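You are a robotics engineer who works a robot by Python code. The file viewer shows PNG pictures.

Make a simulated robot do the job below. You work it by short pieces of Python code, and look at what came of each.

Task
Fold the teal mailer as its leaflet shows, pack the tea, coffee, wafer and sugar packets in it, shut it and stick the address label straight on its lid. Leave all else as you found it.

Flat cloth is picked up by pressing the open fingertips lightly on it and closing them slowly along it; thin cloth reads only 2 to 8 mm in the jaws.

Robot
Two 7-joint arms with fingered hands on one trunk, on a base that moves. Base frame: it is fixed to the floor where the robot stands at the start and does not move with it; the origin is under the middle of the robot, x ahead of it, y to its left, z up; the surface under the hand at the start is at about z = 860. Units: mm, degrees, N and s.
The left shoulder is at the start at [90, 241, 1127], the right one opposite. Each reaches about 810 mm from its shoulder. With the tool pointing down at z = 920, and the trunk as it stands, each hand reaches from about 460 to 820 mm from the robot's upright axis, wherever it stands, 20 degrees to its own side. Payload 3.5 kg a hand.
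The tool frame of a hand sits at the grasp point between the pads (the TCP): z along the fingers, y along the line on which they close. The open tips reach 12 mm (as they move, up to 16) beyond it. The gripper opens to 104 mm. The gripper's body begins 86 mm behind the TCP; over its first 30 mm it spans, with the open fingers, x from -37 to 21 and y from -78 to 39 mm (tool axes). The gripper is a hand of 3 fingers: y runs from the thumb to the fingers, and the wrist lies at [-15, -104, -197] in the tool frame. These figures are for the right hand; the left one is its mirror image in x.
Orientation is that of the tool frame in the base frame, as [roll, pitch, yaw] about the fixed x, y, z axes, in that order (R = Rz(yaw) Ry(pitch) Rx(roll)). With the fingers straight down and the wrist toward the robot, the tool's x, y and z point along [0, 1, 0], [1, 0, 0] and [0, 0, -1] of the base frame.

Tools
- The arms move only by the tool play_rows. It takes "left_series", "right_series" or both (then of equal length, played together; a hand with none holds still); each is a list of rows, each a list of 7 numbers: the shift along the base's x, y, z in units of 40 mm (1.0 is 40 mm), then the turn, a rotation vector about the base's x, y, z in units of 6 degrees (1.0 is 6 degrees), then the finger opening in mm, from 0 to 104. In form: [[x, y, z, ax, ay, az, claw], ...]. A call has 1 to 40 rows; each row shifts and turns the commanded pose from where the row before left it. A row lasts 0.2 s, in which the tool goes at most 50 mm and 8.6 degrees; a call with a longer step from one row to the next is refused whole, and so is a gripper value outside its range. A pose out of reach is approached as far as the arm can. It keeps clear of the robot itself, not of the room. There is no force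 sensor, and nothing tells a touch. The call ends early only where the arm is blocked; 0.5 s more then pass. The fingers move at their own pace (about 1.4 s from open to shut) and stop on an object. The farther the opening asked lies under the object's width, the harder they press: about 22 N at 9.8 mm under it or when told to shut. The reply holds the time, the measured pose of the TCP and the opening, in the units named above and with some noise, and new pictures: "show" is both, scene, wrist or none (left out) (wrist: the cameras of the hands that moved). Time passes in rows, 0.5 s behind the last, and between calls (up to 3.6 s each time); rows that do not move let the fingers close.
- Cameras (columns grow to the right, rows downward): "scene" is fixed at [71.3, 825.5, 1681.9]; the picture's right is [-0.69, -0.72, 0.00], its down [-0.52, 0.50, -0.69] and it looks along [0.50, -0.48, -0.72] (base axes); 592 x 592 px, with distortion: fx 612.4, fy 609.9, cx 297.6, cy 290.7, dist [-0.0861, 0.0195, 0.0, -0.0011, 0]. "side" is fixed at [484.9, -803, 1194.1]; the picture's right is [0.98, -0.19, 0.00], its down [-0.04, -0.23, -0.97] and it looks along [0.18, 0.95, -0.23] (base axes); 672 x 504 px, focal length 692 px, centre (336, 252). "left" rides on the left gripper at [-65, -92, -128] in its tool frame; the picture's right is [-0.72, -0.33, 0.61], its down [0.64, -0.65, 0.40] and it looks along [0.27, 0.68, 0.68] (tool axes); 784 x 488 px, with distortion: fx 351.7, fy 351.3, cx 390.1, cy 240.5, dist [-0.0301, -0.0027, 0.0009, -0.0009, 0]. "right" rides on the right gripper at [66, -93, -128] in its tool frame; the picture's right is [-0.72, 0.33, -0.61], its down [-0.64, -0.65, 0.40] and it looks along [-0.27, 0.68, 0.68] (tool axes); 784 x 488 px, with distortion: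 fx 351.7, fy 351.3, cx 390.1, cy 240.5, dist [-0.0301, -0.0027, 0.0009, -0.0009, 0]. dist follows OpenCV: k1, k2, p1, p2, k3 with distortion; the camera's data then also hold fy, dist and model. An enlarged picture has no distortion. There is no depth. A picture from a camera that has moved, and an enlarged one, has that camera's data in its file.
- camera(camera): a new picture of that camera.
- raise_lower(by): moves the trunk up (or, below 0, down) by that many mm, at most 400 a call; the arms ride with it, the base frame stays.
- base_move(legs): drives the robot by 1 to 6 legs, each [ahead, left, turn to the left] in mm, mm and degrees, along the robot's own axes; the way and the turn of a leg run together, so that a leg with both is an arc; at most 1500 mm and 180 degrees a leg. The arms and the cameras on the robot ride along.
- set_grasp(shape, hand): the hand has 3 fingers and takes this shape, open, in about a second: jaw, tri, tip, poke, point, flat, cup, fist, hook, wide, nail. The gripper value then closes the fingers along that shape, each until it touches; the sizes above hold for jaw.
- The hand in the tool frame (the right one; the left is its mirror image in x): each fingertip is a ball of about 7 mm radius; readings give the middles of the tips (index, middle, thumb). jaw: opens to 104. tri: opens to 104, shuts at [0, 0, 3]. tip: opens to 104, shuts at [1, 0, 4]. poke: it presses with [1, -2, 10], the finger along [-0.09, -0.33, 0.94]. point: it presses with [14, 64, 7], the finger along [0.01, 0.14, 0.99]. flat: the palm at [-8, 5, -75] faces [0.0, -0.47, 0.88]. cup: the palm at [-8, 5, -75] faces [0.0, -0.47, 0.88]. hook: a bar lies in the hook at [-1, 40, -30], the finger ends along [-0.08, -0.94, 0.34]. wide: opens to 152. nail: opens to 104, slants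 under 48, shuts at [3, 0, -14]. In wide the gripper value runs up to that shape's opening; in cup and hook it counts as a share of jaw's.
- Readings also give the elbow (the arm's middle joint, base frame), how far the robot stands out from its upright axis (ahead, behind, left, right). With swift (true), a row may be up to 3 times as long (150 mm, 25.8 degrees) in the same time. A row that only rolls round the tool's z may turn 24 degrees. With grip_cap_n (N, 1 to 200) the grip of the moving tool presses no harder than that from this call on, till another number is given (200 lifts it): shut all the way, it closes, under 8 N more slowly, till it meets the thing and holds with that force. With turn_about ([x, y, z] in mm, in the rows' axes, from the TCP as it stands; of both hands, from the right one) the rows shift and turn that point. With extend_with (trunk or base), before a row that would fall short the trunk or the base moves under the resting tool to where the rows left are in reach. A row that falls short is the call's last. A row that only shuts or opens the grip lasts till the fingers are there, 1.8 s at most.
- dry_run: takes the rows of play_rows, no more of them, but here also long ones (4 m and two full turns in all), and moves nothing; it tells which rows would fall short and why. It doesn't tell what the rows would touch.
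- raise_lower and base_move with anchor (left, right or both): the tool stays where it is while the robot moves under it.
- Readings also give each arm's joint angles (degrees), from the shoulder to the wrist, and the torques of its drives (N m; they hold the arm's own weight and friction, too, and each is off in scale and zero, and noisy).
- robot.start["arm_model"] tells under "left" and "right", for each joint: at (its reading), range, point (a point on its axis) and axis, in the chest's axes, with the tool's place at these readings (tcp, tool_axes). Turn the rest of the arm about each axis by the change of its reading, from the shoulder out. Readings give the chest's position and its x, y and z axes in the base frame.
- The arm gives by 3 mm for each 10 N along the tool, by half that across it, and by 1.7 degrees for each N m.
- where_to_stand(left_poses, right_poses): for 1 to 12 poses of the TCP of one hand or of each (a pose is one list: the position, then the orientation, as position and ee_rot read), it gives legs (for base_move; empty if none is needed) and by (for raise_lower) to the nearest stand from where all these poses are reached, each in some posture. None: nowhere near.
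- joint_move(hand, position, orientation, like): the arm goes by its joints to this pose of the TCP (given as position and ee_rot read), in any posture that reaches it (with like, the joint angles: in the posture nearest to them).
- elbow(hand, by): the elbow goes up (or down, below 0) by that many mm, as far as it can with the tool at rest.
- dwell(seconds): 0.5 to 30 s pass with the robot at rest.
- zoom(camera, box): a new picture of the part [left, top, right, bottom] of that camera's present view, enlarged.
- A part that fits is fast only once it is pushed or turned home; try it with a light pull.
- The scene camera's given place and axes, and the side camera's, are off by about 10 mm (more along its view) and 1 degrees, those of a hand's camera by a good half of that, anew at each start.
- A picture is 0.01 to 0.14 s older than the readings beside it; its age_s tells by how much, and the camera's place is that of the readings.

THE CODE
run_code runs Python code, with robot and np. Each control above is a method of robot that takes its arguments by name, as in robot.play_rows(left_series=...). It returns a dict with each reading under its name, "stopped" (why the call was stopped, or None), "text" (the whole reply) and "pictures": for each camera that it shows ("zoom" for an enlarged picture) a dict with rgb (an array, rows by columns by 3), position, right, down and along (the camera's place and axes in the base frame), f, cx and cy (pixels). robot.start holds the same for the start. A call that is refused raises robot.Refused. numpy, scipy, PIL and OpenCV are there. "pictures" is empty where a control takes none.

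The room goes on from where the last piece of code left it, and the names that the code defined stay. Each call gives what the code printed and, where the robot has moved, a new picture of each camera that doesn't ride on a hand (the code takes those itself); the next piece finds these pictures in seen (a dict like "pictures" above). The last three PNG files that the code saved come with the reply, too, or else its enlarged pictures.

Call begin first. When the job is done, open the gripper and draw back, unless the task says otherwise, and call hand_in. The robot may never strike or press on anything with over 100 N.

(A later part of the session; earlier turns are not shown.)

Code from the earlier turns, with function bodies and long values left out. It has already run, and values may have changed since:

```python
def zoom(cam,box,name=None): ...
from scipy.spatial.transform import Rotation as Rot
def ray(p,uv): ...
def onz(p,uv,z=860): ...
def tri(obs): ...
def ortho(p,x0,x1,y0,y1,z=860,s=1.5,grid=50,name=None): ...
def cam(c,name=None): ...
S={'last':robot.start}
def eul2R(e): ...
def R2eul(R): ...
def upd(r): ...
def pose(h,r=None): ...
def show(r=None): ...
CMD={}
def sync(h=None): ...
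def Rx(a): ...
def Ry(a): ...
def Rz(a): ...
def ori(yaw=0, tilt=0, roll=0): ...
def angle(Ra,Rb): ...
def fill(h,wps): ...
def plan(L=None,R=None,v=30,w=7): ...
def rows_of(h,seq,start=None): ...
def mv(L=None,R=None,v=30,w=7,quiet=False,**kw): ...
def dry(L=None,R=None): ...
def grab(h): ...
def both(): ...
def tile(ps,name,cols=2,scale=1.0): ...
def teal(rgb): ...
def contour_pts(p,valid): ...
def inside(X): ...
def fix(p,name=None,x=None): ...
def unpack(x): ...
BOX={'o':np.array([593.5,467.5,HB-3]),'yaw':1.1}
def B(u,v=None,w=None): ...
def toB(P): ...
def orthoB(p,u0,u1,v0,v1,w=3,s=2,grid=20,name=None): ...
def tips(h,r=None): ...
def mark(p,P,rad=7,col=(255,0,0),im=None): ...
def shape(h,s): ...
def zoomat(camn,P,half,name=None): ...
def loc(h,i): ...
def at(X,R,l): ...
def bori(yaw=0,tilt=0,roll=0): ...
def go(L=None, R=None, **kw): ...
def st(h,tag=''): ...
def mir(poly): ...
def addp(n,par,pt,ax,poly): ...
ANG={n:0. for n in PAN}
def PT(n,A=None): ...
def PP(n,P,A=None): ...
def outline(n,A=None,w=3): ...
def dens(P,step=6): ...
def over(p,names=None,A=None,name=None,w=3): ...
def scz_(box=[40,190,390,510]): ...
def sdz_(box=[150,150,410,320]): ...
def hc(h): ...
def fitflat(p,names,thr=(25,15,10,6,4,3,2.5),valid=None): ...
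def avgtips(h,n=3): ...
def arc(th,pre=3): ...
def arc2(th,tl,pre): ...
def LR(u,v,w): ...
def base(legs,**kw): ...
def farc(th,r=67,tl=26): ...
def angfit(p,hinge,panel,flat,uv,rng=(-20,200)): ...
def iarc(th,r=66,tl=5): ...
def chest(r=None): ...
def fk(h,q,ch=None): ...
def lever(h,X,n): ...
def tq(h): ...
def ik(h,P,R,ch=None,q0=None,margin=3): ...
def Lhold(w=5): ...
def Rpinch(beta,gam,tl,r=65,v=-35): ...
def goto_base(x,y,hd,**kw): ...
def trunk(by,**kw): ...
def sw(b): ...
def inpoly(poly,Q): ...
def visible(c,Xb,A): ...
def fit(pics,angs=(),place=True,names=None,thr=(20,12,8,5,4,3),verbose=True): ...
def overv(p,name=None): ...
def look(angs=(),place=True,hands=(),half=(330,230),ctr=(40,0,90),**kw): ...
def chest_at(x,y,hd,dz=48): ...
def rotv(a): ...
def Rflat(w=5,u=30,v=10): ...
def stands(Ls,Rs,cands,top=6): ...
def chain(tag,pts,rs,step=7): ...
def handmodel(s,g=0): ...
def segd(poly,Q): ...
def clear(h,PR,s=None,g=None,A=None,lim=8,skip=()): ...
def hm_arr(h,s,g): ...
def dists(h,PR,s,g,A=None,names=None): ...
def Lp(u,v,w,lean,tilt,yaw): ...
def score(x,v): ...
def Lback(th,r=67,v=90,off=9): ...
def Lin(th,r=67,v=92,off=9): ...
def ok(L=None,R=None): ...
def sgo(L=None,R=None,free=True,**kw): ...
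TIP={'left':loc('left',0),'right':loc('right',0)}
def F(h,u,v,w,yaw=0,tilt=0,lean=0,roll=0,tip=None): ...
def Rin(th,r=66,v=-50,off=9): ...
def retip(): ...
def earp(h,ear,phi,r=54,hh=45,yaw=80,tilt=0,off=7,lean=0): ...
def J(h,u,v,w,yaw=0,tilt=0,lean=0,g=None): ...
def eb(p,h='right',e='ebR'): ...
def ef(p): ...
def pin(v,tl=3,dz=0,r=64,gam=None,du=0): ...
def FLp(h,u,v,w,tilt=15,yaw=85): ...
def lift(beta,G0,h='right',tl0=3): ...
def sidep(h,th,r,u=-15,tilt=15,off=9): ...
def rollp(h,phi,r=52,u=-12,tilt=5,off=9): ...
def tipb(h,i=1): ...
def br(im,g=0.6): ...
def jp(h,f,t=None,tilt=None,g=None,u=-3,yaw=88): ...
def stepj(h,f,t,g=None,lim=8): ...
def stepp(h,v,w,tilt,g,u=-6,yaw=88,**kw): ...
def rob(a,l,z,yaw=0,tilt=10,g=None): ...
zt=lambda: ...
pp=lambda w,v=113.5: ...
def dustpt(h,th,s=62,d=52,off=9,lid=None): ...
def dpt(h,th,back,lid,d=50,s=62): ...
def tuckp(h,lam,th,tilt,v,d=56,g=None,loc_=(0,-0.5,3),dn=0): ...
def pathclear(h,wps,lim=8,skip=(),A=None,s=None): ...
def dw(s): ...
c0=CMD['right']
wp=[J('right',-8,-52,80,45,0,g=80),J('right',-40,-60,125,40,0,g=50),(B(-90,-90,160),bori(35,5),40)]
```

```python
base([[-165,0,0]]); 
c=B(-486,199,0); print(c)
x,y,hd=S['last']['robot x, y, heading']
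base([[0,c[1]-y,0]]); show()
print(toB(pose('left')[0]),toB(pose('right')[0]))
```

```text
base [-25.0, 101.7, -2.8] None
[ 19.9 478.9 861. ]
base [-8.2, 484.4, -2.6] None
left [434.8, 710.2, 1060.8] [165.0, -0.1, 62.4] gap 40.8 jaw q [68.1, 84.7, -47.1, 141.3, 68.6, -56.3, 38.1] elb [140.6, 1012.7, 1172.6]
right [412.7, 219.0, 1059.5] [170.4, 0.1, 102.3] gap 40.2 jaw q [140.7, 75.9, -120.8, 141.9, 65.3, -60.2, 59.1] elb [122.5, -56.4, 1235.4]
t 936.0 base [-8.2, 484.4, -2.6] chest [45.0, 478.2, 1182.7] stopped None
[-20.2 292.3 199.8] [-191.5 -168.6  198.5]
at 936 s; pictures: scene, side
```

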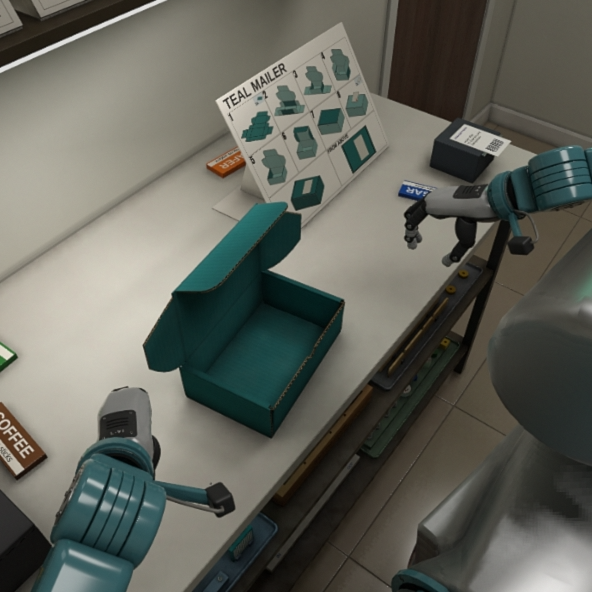

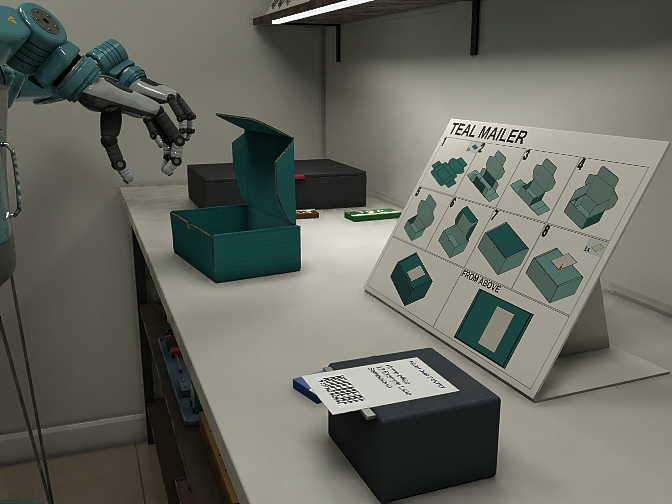

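```python
base([[28,0,0]])
ps=look(['lid','tuck','dustR','dustL','back','front'],hands=['left','right'],ctr=(40,0,120))
wp=[(B(-70,-60,150),bori(10,5),50),J('right',-30,-45,115,5,0,g=60),J('right',-5,-45,70,5,0,g=85),J('right',0,-45,25,5,0,g=88)]
print(pathclear('right',wp,lim=15)); sgo(R=wp,v=25)
mv(R=[J('right',0,-45,12,5,0,g=88),J('right',0,-45,5,5,0,g=88)],v=5)
sgo(L=[(B(50,280,165),bori(-86,38),40)],v=25)
shape('left','point'); dw(0.5); retip(); print(TIP)
X=dustpt('left',-14,d=50)
wp=[F('left',X[0],215,X[2],-88,40),F('left',X[0],X[1],X[2],-88,40)]; print(pathclear('left',wp,lim=30))
sgo(L=wp,v=15)
ps=look(['lid','dustL','tuck'],hands=['left','right'],ctr=(40,0,120)); print(tipb('left',0))
```

```text
base [20.6, 478.4, -2.7] None
fit [543.5 439.2  17.5] {'lid': 4.3, 'tuck': 64.7, 'dustR': 53.0, 'dustL': 7.6, 'back': 87.2, 'front': 88.5} inl 1290/2367 rms 1.20
{'front': 11, 'lid': 12, 'back': 9, 'base': 11, 'table': 14}
right [557.1 396.9 887. ] err [0.1 0.6 1. ] aerr 0.2 gap 87.8 q [108.1, 25.2, -120.6, 102.2, 52.7, -43.9, 74.1]
right [558.2 397.2 873.4] err [1.2 0.9 7.4] aerr 0.8 gap 86.9 q [105.6, 25.1, -120.2, 101.6, 48.9, -44.0, 75.9]
left [ 509.5  722.5 1027.2] err [2.5 1.2 1.2] aerr 0.3 gap 40.8 q [54.3, 79.7, -51.3, 104.0, 153.5, -44.8, -79.2]
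{'left': array([-13.8,  62.9,  -0.3]), 'right': array([14.2, 63.6,  0.7])}
{'case': 23, 'dustL': 18}
left [589.7 664.6 961.1] err [ 0.3 -1.1 -2.2] aerr 0.3 gap 0.1 q [53.7, 53.7, -47.3, 81.9, 138.1, -50.9, -78.7]
fit [543.1 437.6  17.9] {'lid': 5.2, 'dustL': 4.9, 'tuck': 61.0} inl 1102/2162 rms 1.30
[101.4 153.4 140.2]
at 950 s; pictures: scene, side, a.png
```

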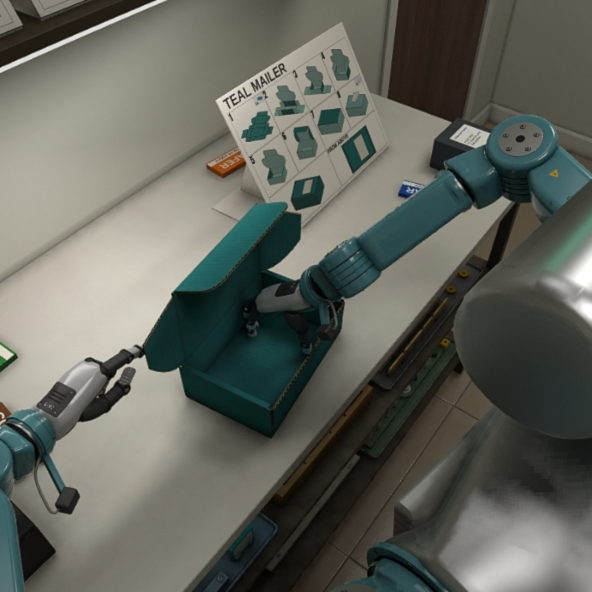

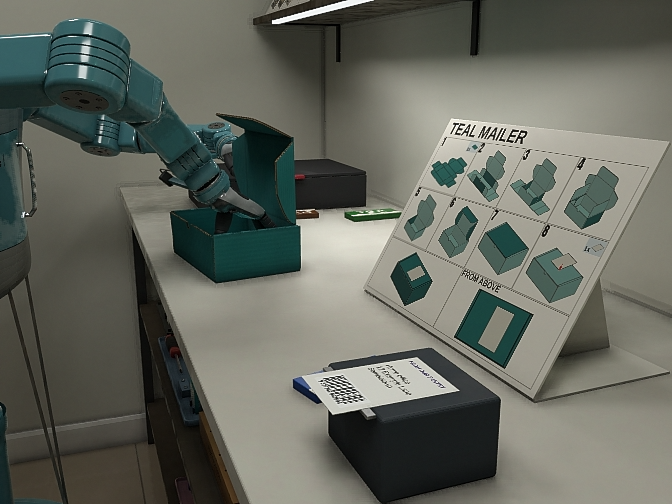

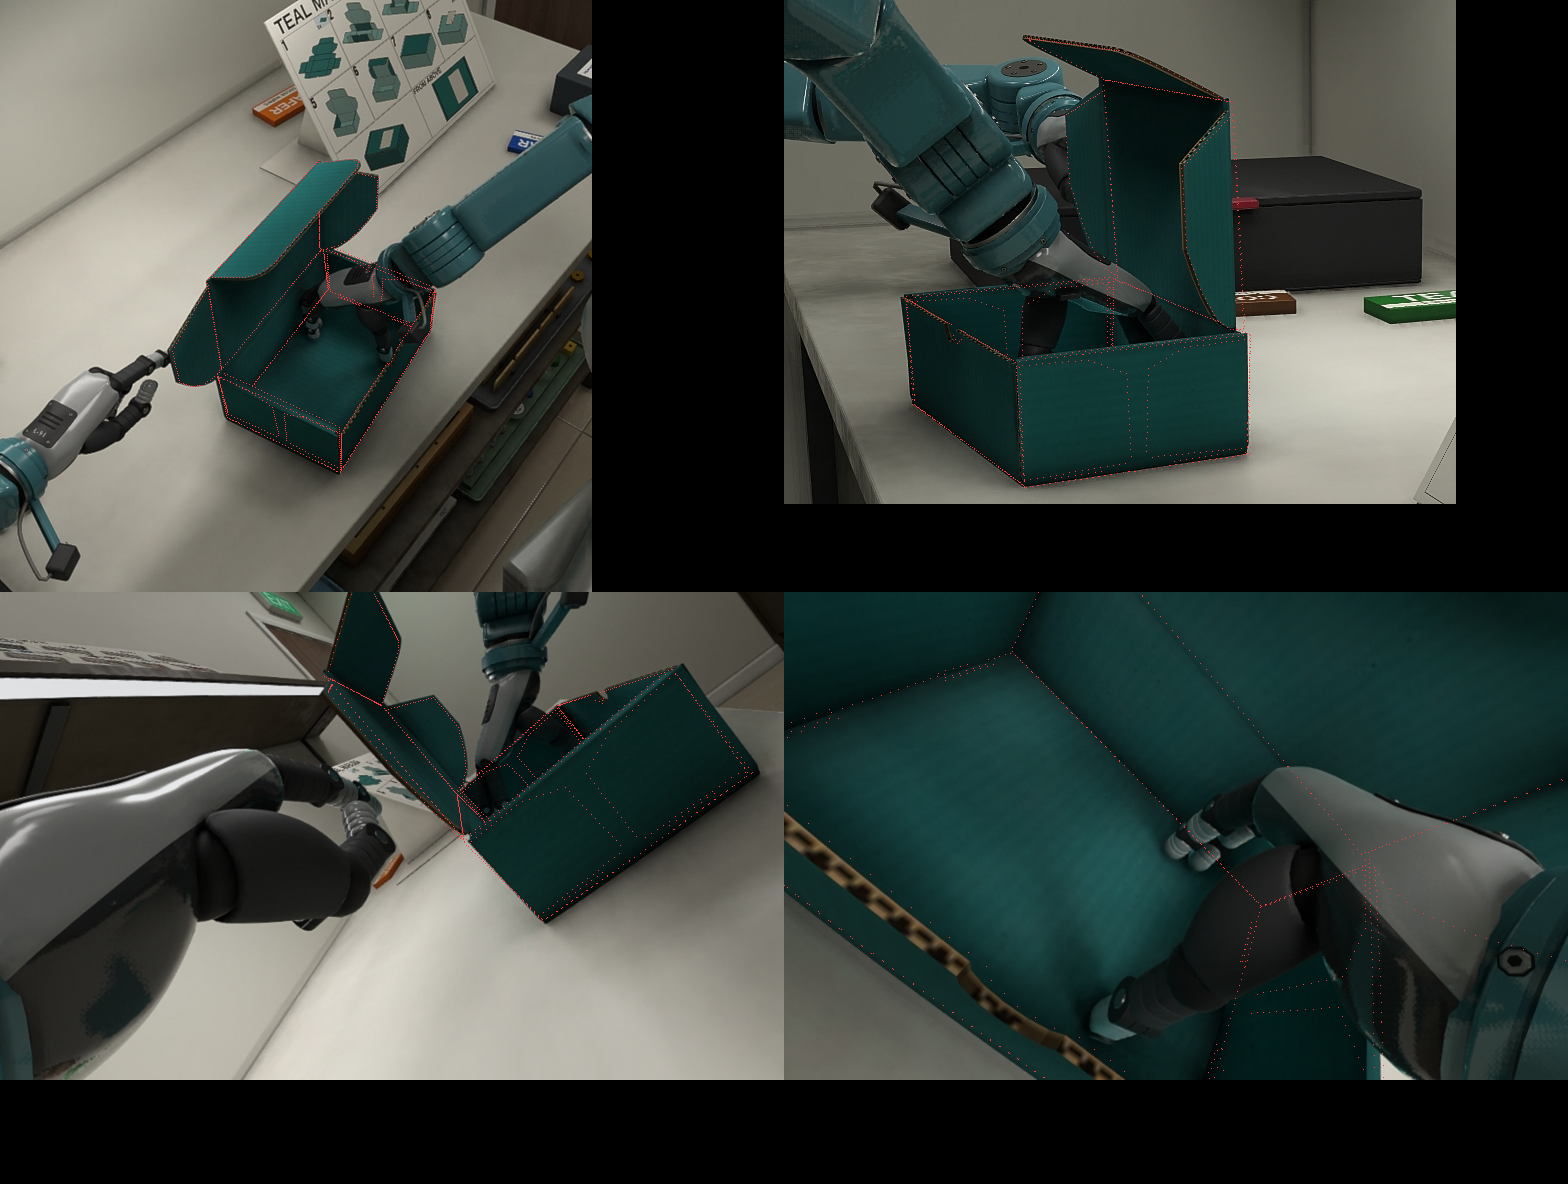

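```python
path=[(0,88,4,86),(12,90,7,82),(22,92,9,76),(35,92,11,70),(50,92,12,68),(62,91,11,66)]
sgo(L=[F('left',*dpt('left',th,bk,ld,d=48),-yw,40) for th,bk,ld,yw in path],free=False,v=8)
ANG.update(dustL=55,lid=14,back=91)
ps=look(['lid','dustL','back'],hands=['left','right'],ctr=(40,0,120)); print(tipb('left',0))
```

```text
left [502.5 622.1 953. ] err [ 0.7  1.4 -0.4] aerr 0.9 gap 0.1 q [71.1, 74.1, -91.2, 126.2, 134.7, 11.4, -64.3]
fit [541.7 437.   18.8] {'lid': 15.4, 'dustL': 59.7, 'back': 87.6} inl 886/2105 rms 1.25
[ 28.4 138.7 133.2]
at 954 s; pictures: scene, side, a.png
```

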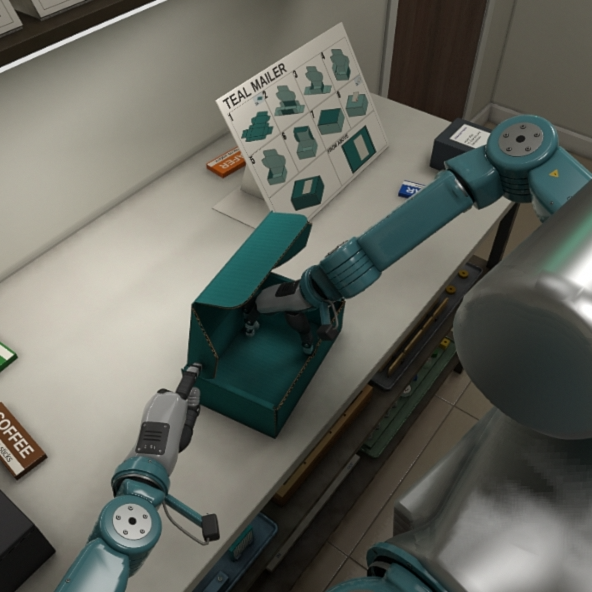

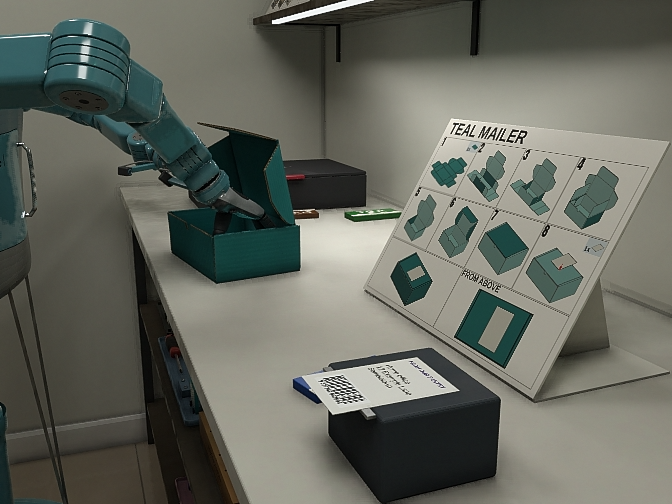

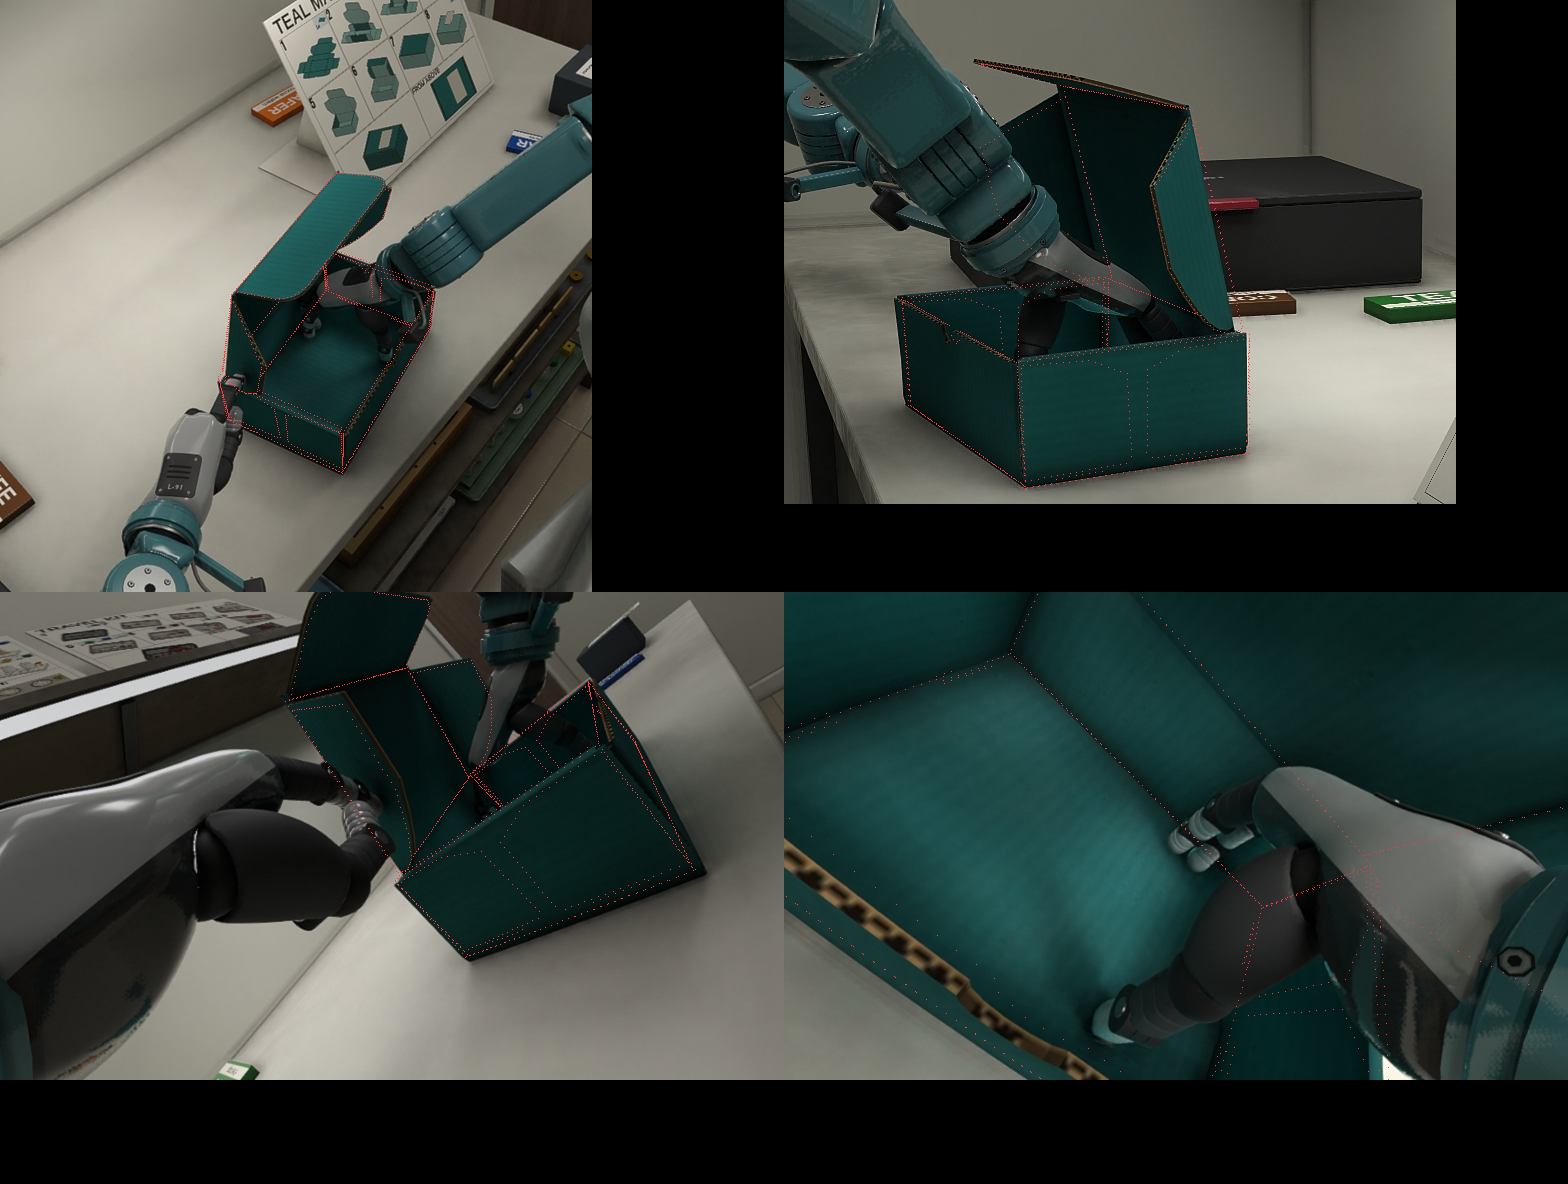

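```python
path=[(70,90,10,64),(82,89,6,62),(92,88,4,62),(99,87,3,62)]
sgo(L=[F('left',*dpt('left',th,bk,ld,d=45),-yw,40) for th,bk,ld,yw in path],free=False,v=6); dw(1.5)
ANG.update(dustL=95,lid=5,back=88)
ps=look(['lid','dustL'],hands=['left','right'],ctr=(40,0,120)); X=tipb('left',0); print(X)
sgo(L=[F('left',X[0]+3,135,X[2],-64,38),F('left',X[0]+5,175,X[2]+10,-70,30),F('left',45,215,190,-70,15)],free=False,v=15)
shape('left','jaw')
ANG.update(dustL=62,lid=5)
ps=look(['lid','dustL','dustR','tuck','back'],hands=['left','right'],ctr=(40,0,120))
```

```text
left [514.3 591.9 960.4] err [ 1.1 -1.3 -2.3] aerr 0.5 gap 0.1 q [81.2, 67.8, -101.2, 128.9, 151.1, 24.1, -77.5]
fit [540.8 439.   19.2] {'lid': 3.7, 'dustL': 105.3} inl 1043/2279 rms 1.27
[ 34.2 104.1 141.2]
left [ 485.7  710.9 1032.4] err [ 0.8 -1.6 -2. ] aerr 0.3 gap 0.0 q [141.3, 82.0, -130.7, 124.9, 105.0, -36.7, -12.0]
fit [543.5 435.8  20.6] {'lid': 2.2, 'dustL': 70.2, 'dustR': 55.1, 'tuck': 59.8, 'back': 89.8} inl 1033/2275 rms 1.13
at 963 s; pictures: scene, side, a.png
```

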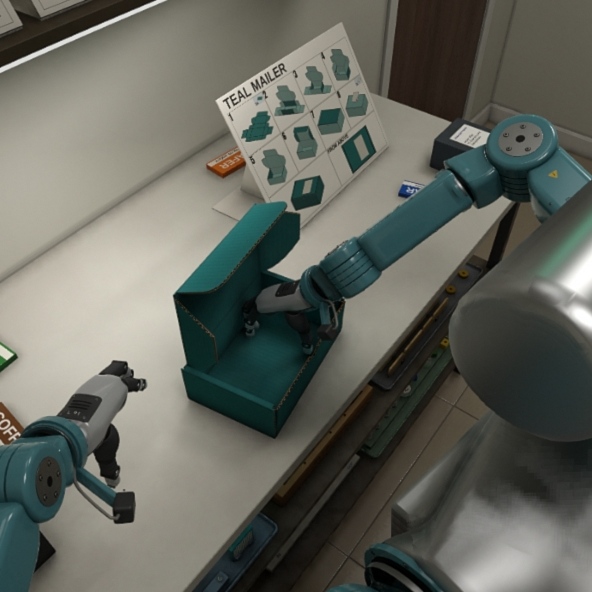

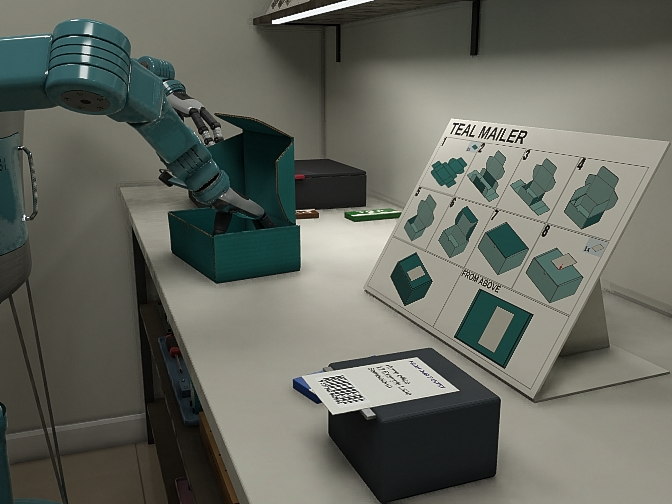

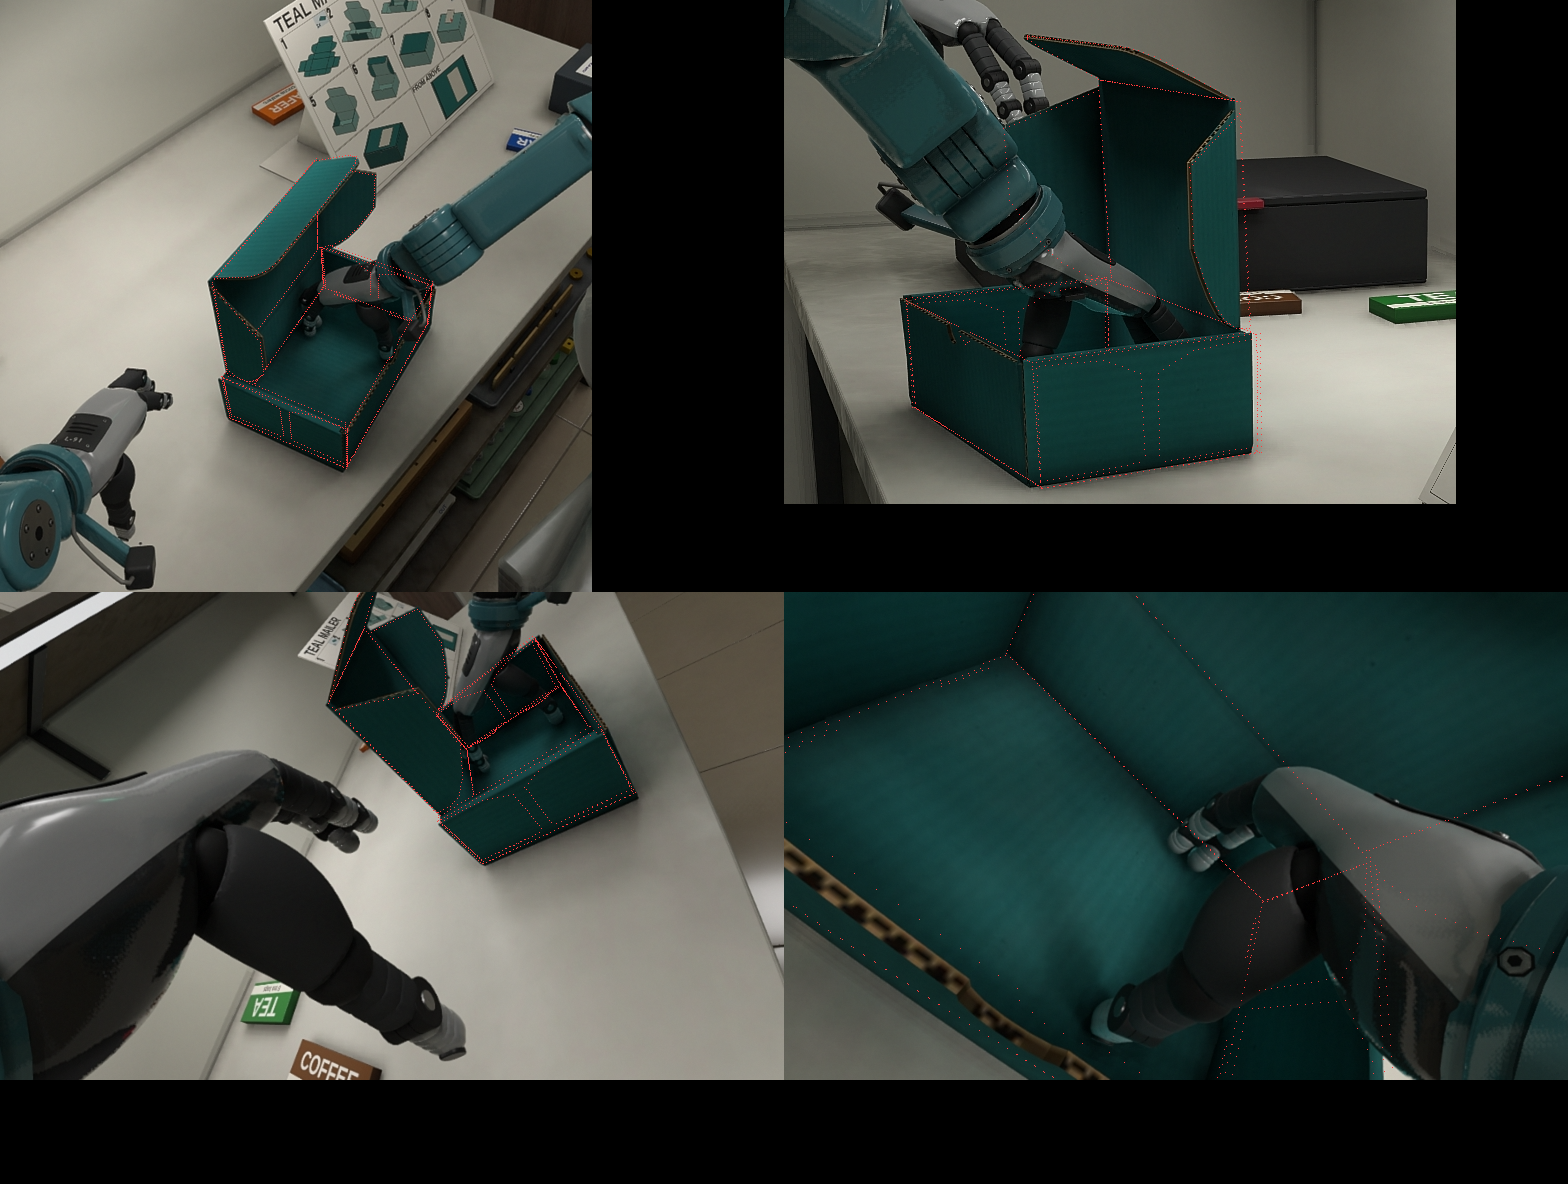

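```python
BOX['yaw']=19.2; BOX['o']=np.array([541.5,438,861.])
c0=CMD['right']; mv(R=[(c0['p']+[0,0,18],c0['R'],88)],v=6,quiet=True)
wp=[J('right',-8,-45,80,5,0,g=80),J('right',-35,-50,125,5,0,g=50),(B(-110,-130,170),bori(15,8),40)]
print(pathclear('right',wp,lim=15)); sgo(R=wp,v=25)
sgo(L=[(np.array([560,760,1080.]),ori(-20,10),70),(np.array([690,800,1060.]),ori(0,12),70)],v=30)
a=hc('left'); b=zoomat('side',[790,800,870],200); c=zoomat('scene',[690,815,870],140)
tile([a['rgb'],b['rgb'],c['rgb']],'a.png'); PK={'L1':a,'side':b,'scene':c}
```

```text
{'back': 8, 'lid': 10, 'front': 13}
right [ 478.1  281.  1031.5] err [-2.3  1.9  0.5] aerr 0.3 gap 39.0 q [134.0, 62.7, -121.8, 129.5, 75.9, -41.2, 38.4]
left [ 689.6  799.6 1059.8] err [-0.4 -0.4 -0.2] aerr 0.3 gap 70.6 q [128.7, 54.1, -122.1, 89.2, 72.2, -44.5, 48.7]
at 970 s; pictures: scene, side, a.png
```

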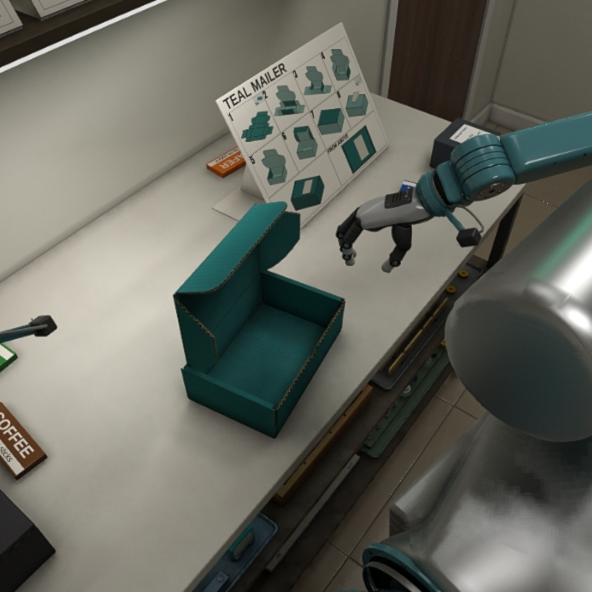

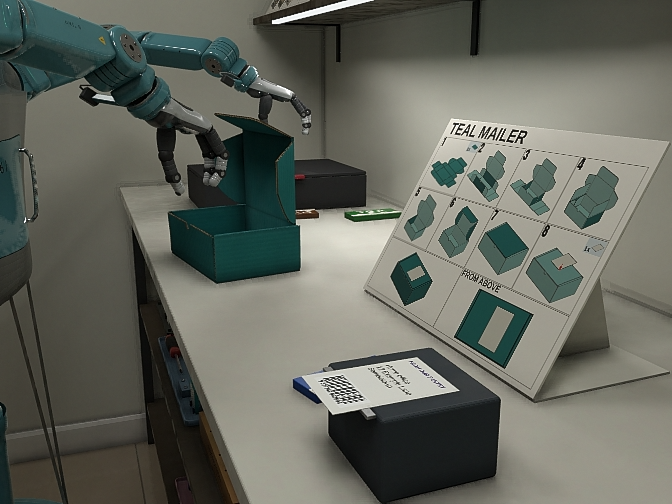

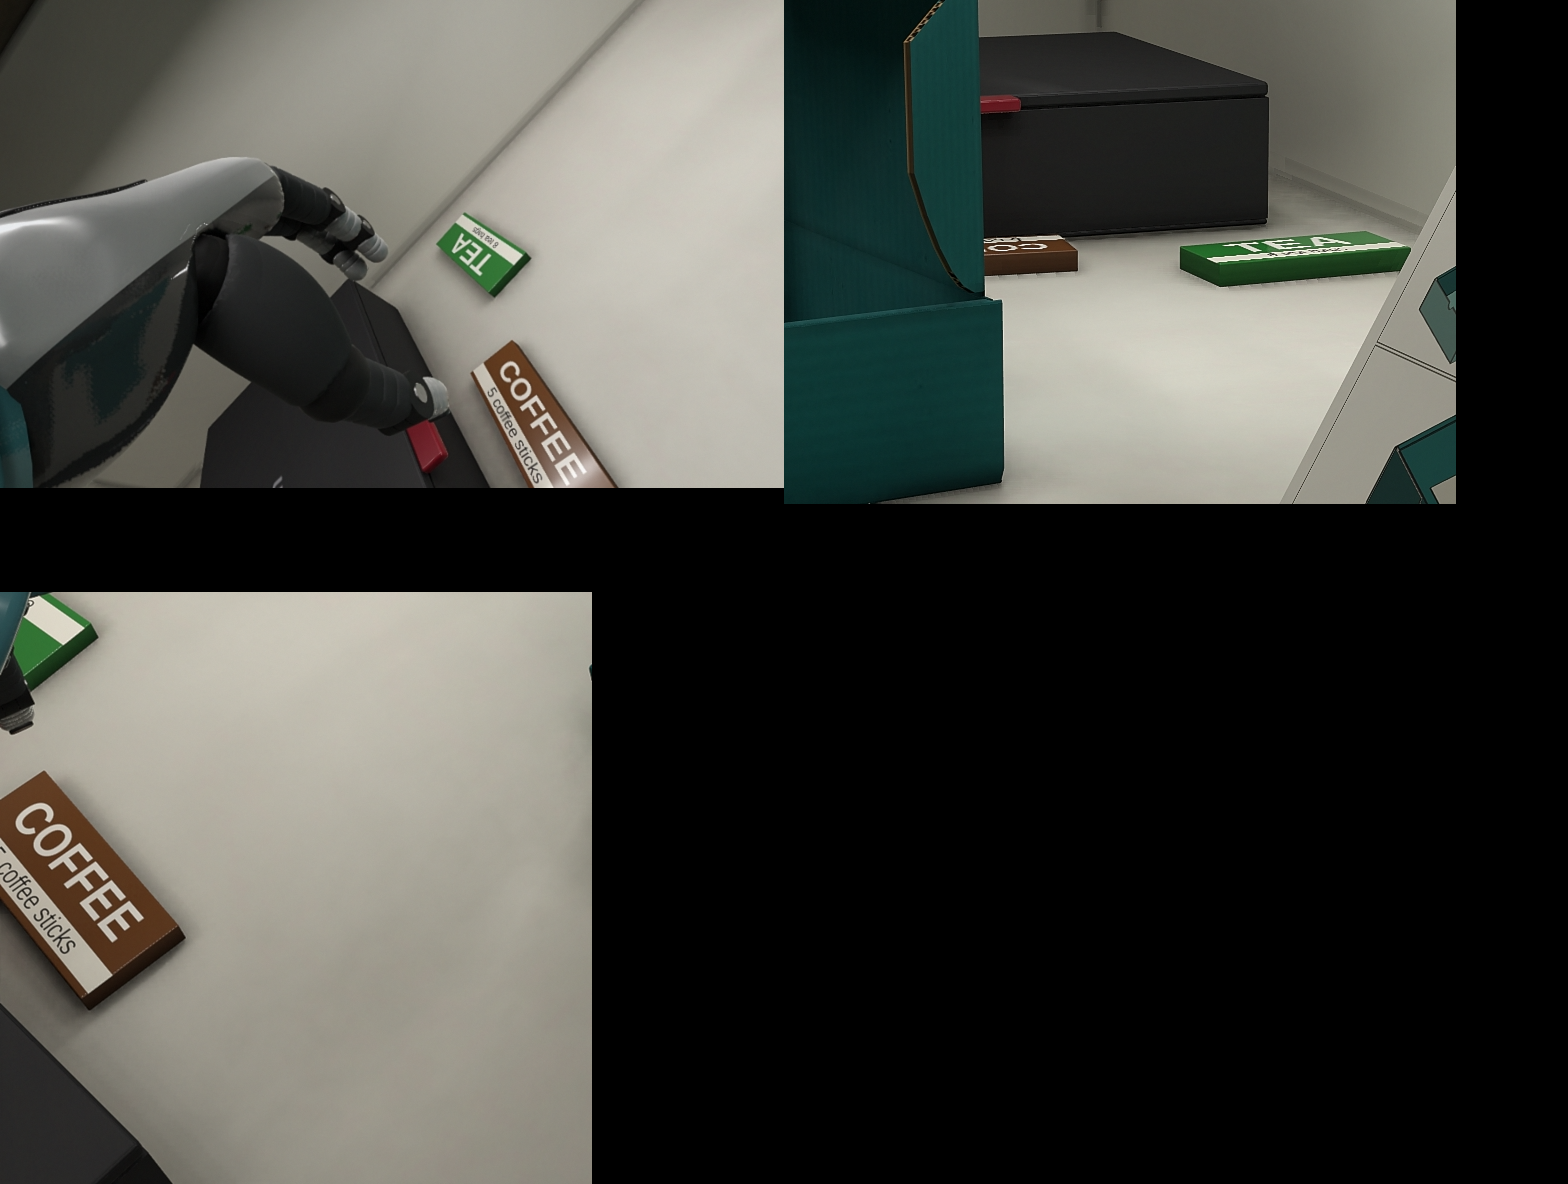

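```python
print('coffee scene',[np.round(onz(c,uv,875),1) for uv in ([44,179],[179,332],[84,404])], np.round(onz(c,[185,346],861),1), np.round(onz(c,[91,418],861),1))
print('tea side',[np.round(onz(b,uv,861),1) for uv in ([396,268],[436,286])], np.round(onz(b,[436,263],875),1))
t1=fix(zoom('left',[410,195,560,305]),'left')
mv(L=[(np.array([630,790,1060.]),ori(0,0),70)],quiet=True)
t2=zoomat('left',[690,815,870],120); t3=zoomat('left',[880,790,870],120); t4=hc('left')
tile([t1['rgb'],t2['rgb'],t3['rgb'],t4['rgb']],'a.png')
```

```text
coffee scene [array([[761.4, 797.4, 875. ]]), array([[633.5, 789.1, 875. ]]), array([[630.1, 839.3, 875. ]])] [[634.3 790.  861. ]] [[630.9 840.4 861. ]]
tea side [array([[825.3, 798.2, 861. ]]), array([[837.1, 742.4, 861. ]])] [[836.5 740.3 875. ]]
at 971 s; pictures: scene, side, a.png
```

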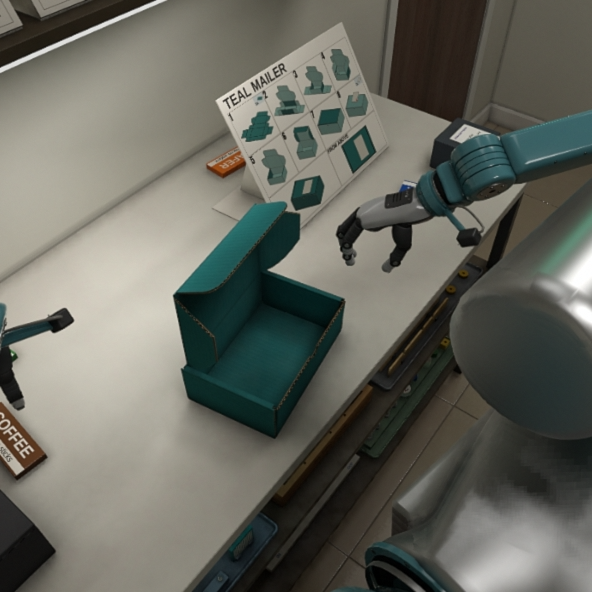

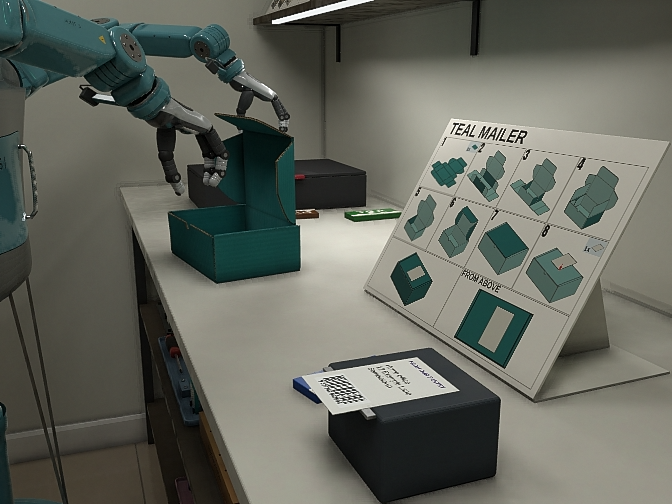

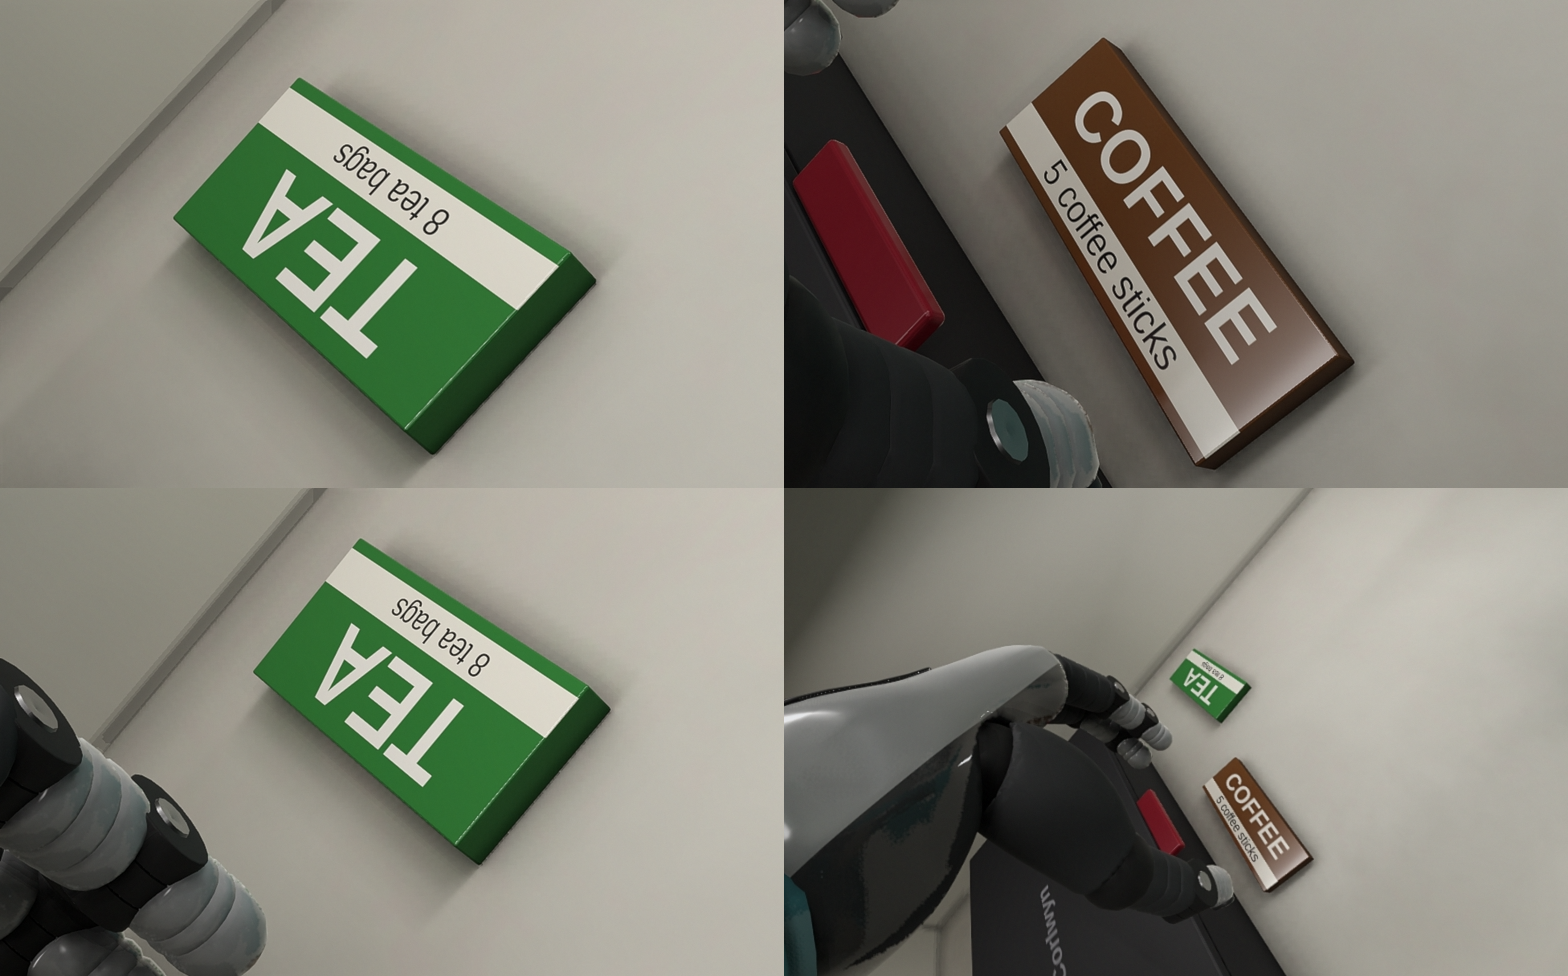

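```python
def quad(p,uvs,z):
    Q=np.array([onz(p,uv,z)[0] for uv in uvs]); c_=Q.mean(0); e=[Q[(i+1)%4]-Q[i] for i in range(4)]
    L=[np.linalg.norm(x) for x in e]; i=int(np.argmax(L)); d=e[i]-e[(i+2)%4]; yaw=np.degrees(np.arctan2(d[1],d[0])); yaw=(yaw+90)%180-90
    print(np.round(Q[:,:2],1).tolist(),'ctr',np.round(c_,1),'sides',np.round(L,1),'yaw %.1f'%yaw); return c_,yaw,Q
quad(t1,[(298,77),(571,251),(403,431),(173,217)],876); print(onz(t1,(597,281),861),onz(t1,(433,455),861))
quad(t3,[(360,50),(586,196),(454,356),(253,183)],876); print(onz(t3,(611,222),861),onz(t3,(480,377),861))
quad(t2,[(319,38),(556,351),(412,463),(215,131)],875); print(onz(t2,(571,363),861),onz(t2,(431,470),861))
print('case bottom edge',onz(t2,(55,55),861),onz(t2,(250,372),861))
print('red tab',[np.round(onz(t2,uv,z),0) for uv in ((50,139),(150,310)) for z in (935,945)])
print('side tab', [np.round(tri([b,t2],[(236,98),(50,139)]),0)] if True else '')
print('wall', onz(t1,(0,300),861),onz(t1,(280,0),861))
```

```text
[[954.7, 761.7], [834.0, 735.9], [822.1, 792.3], [942.7, 817.1]] ctr [888.3 776.7 876. ] sides [123.4  57.7 123.1  56.7] yaw 11.8
[[835.1 736.1 861. ]] [[823.5 792.3 861. ]]
[[954.7, 760.7], [835.1, 735.7], [823.1, 791.4], [943.3, 816.3]] ctr [889. 776. 876.] sides [122.1  56.9 122.8  56.8] yaw 11.8
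[[835.3 735.8 861. ]] [[824.  791.7 861. ]]
[[761.8, 797.1], [634.6, 788.9], [631.6, 840.3], [759.5, 847.8]] ctr [696.9 818.5 875. ] sides [127.4  51.5 128.1  50.8] yaw 3.5
[[634.2 790.3 861. ]] [[631.4 841.4 861. ]]
case bottom edge [[854.8 904.8 861. ]] [[686.4 881.3 861. ]]
red tab [array([[756., 877., 935.]]), array([[748., 871., 945.]]), array([[684., 866., 935.]]), array([[679., 860., 945.]])]
Traceback (most recent call last):
  File "code160", line 10, in <module>
    print('side tab', [np.round(tri([b,t2],[(236,98),(50,139)]),0)] if True else '')
                                ~~~^^^^^^^^^^^^^^^^^^^^^^^^^^^^
TypeError: tri() takes 1 positional argument but 2 were given
at 971 s; pictures: none, as the robot has not moved
```

```python
TEA=np.array([888.6,776.4,861]); COF=np.array([696.9,818.5,861])
def rpy(R_): return Rot.from_matrix(R_).as_euler('xyz',degrees=True).tolist()
def wts(L=None,R=None):
    kw={}
    if L: kw['left_poses']=[[*map(float,p[0]),*rpy(p[1])] for p in L]
    if R: kw['right_poses']=[[*map(float,p[0]),*rpy(p[1])] for p in R]
    r=robot.where_to_stand(**kw); print(r['text'][:300]); return r
wts(L=[(TEA+[0,0,12],ori(-78.2,0))]); wts(L=[(TEA+[0,0,-5],ori(11.8,0))]); wts(L=[(COF+[0,0,-5],ori(3.5,0))])
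cands=[(x,y,hd,dz) for (x,y) in ((100,600),(85,700),(70,800),(55,880)) for hd in (-45,-30,-15,0) for dz in (0,48)]
stands([(TEA+[0,0,12],ori(-78.2,0)),(TEA+[0,0,130],ori(-78.2,0))],[],cands,top=5)
stands([(TEA+[0,0,-5],ori(11.8,0)),(TEA+[0,0,100],ori(11.8,0)),(COF+[0,0,-5],ori(3.5,0))],[],cands,top=5)
print(robot.start['text'][:1500])
```

```text
legs: [[75.0, 300.0, 0.0], [0.0, 0.0, -60.0]]
by: -100.0
legs: [[75.0, 75.0, 0.0], [0.0, 0.0, -15.0]]
by: -200.0
legs: []
by: -100.0
0 24 (85, 700, -45, 0)
0 15 (100, 600, -45, 0)
0 8 (70, 800, -45, 0)
3 1 (85, 700, -45, 48)
10 3 (100, 600, -45, 48)
    ('l', [70.0, 64.0, -37.0, 34.0, 97.0, -80.0, -72.0], [602.0, 896.0, 1071.0])
    ('l', [91.0, 65.0, -40.0, 34.0, 87.0, -93.0, -65.0], [610.0, 889.0, 1122.0])
0 30 (100, 600, -15, 48)
0 27 (100, 600, -15, 0)
0 27 (55, 880, -45, 48)
0 26 (85, 700, -30, 48)
0 25 (70, 800, -30, 0)
    ('l', [74.0, 26.0, -53.0, 40.0, 33.0, -59.0, 41.0], [517.0, 852.0, 1076.0])
    ('l', [82.0, 30.0, -51.0, 49.0, 36.0, -73.0, 39.0], [525.0, 869.0, 1115.0])
    ('l', [46.0, 63.0, -48.0, 110.0, 35.0, -71.0, 63.0], [406.0, 1036.0, 1064.0])
time: 0.0
left_position: [450.4, 299.6, 1105.9]
left_ee_rot: [180.0, 0.0, 90.0]
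left_finger_gap: 103.6
left_shape: jaw
left_fingertips: [[-6.7, 58.2, 3.8], [11.4, 59.0, 4.1], [0.2, -58.5, 2.5]]
left_joint angles: [83.8, 57.5, -26.6, 125.1, 74.9, -115.2, 48.9]
left_joint torques: [10.6, 3.26, 5.4, -1.52, -0.33, 0.59, 0.17]
left_elbow: [263.0, 488.0, 1100.8]
right_position: [568.5, -139.0, 1150.0]
right_ee_rot: [-179.9, 0.0, 90.0]
right_finger_gap: 103.3
right_shape: jaw
right_fingertips: [[6.0, 58.0, 4.0], [-11.1, 58.5, 3.7], [-0.1, -58.8, 2.6]]
right_joint angles: [102.0, 22.2, -46.0, 92.7, 54.3, -115.2, 48.9]
right_joint torques: [11.08, 0.08, 3.13, 0.96, -0.29, 0.37, 0.08]
right_elbow: [378.6, -333.8, 1153.0]
trunk travel left (down, up): [-225.0, 529.0]
robot x, y, heading: [1.2, 1.0, 0.1]
stands out: [645.0, 240.0, 565.0, 410.0]
chest position: [70.2, -0.6, 1131.3]
chest axes: [[0.9807, 0.0, -0.1953], [0.0, 1.0, 0.0], [0.1953, 0.0, 0.9807]]
at 971 s; pictures: scene, side
```

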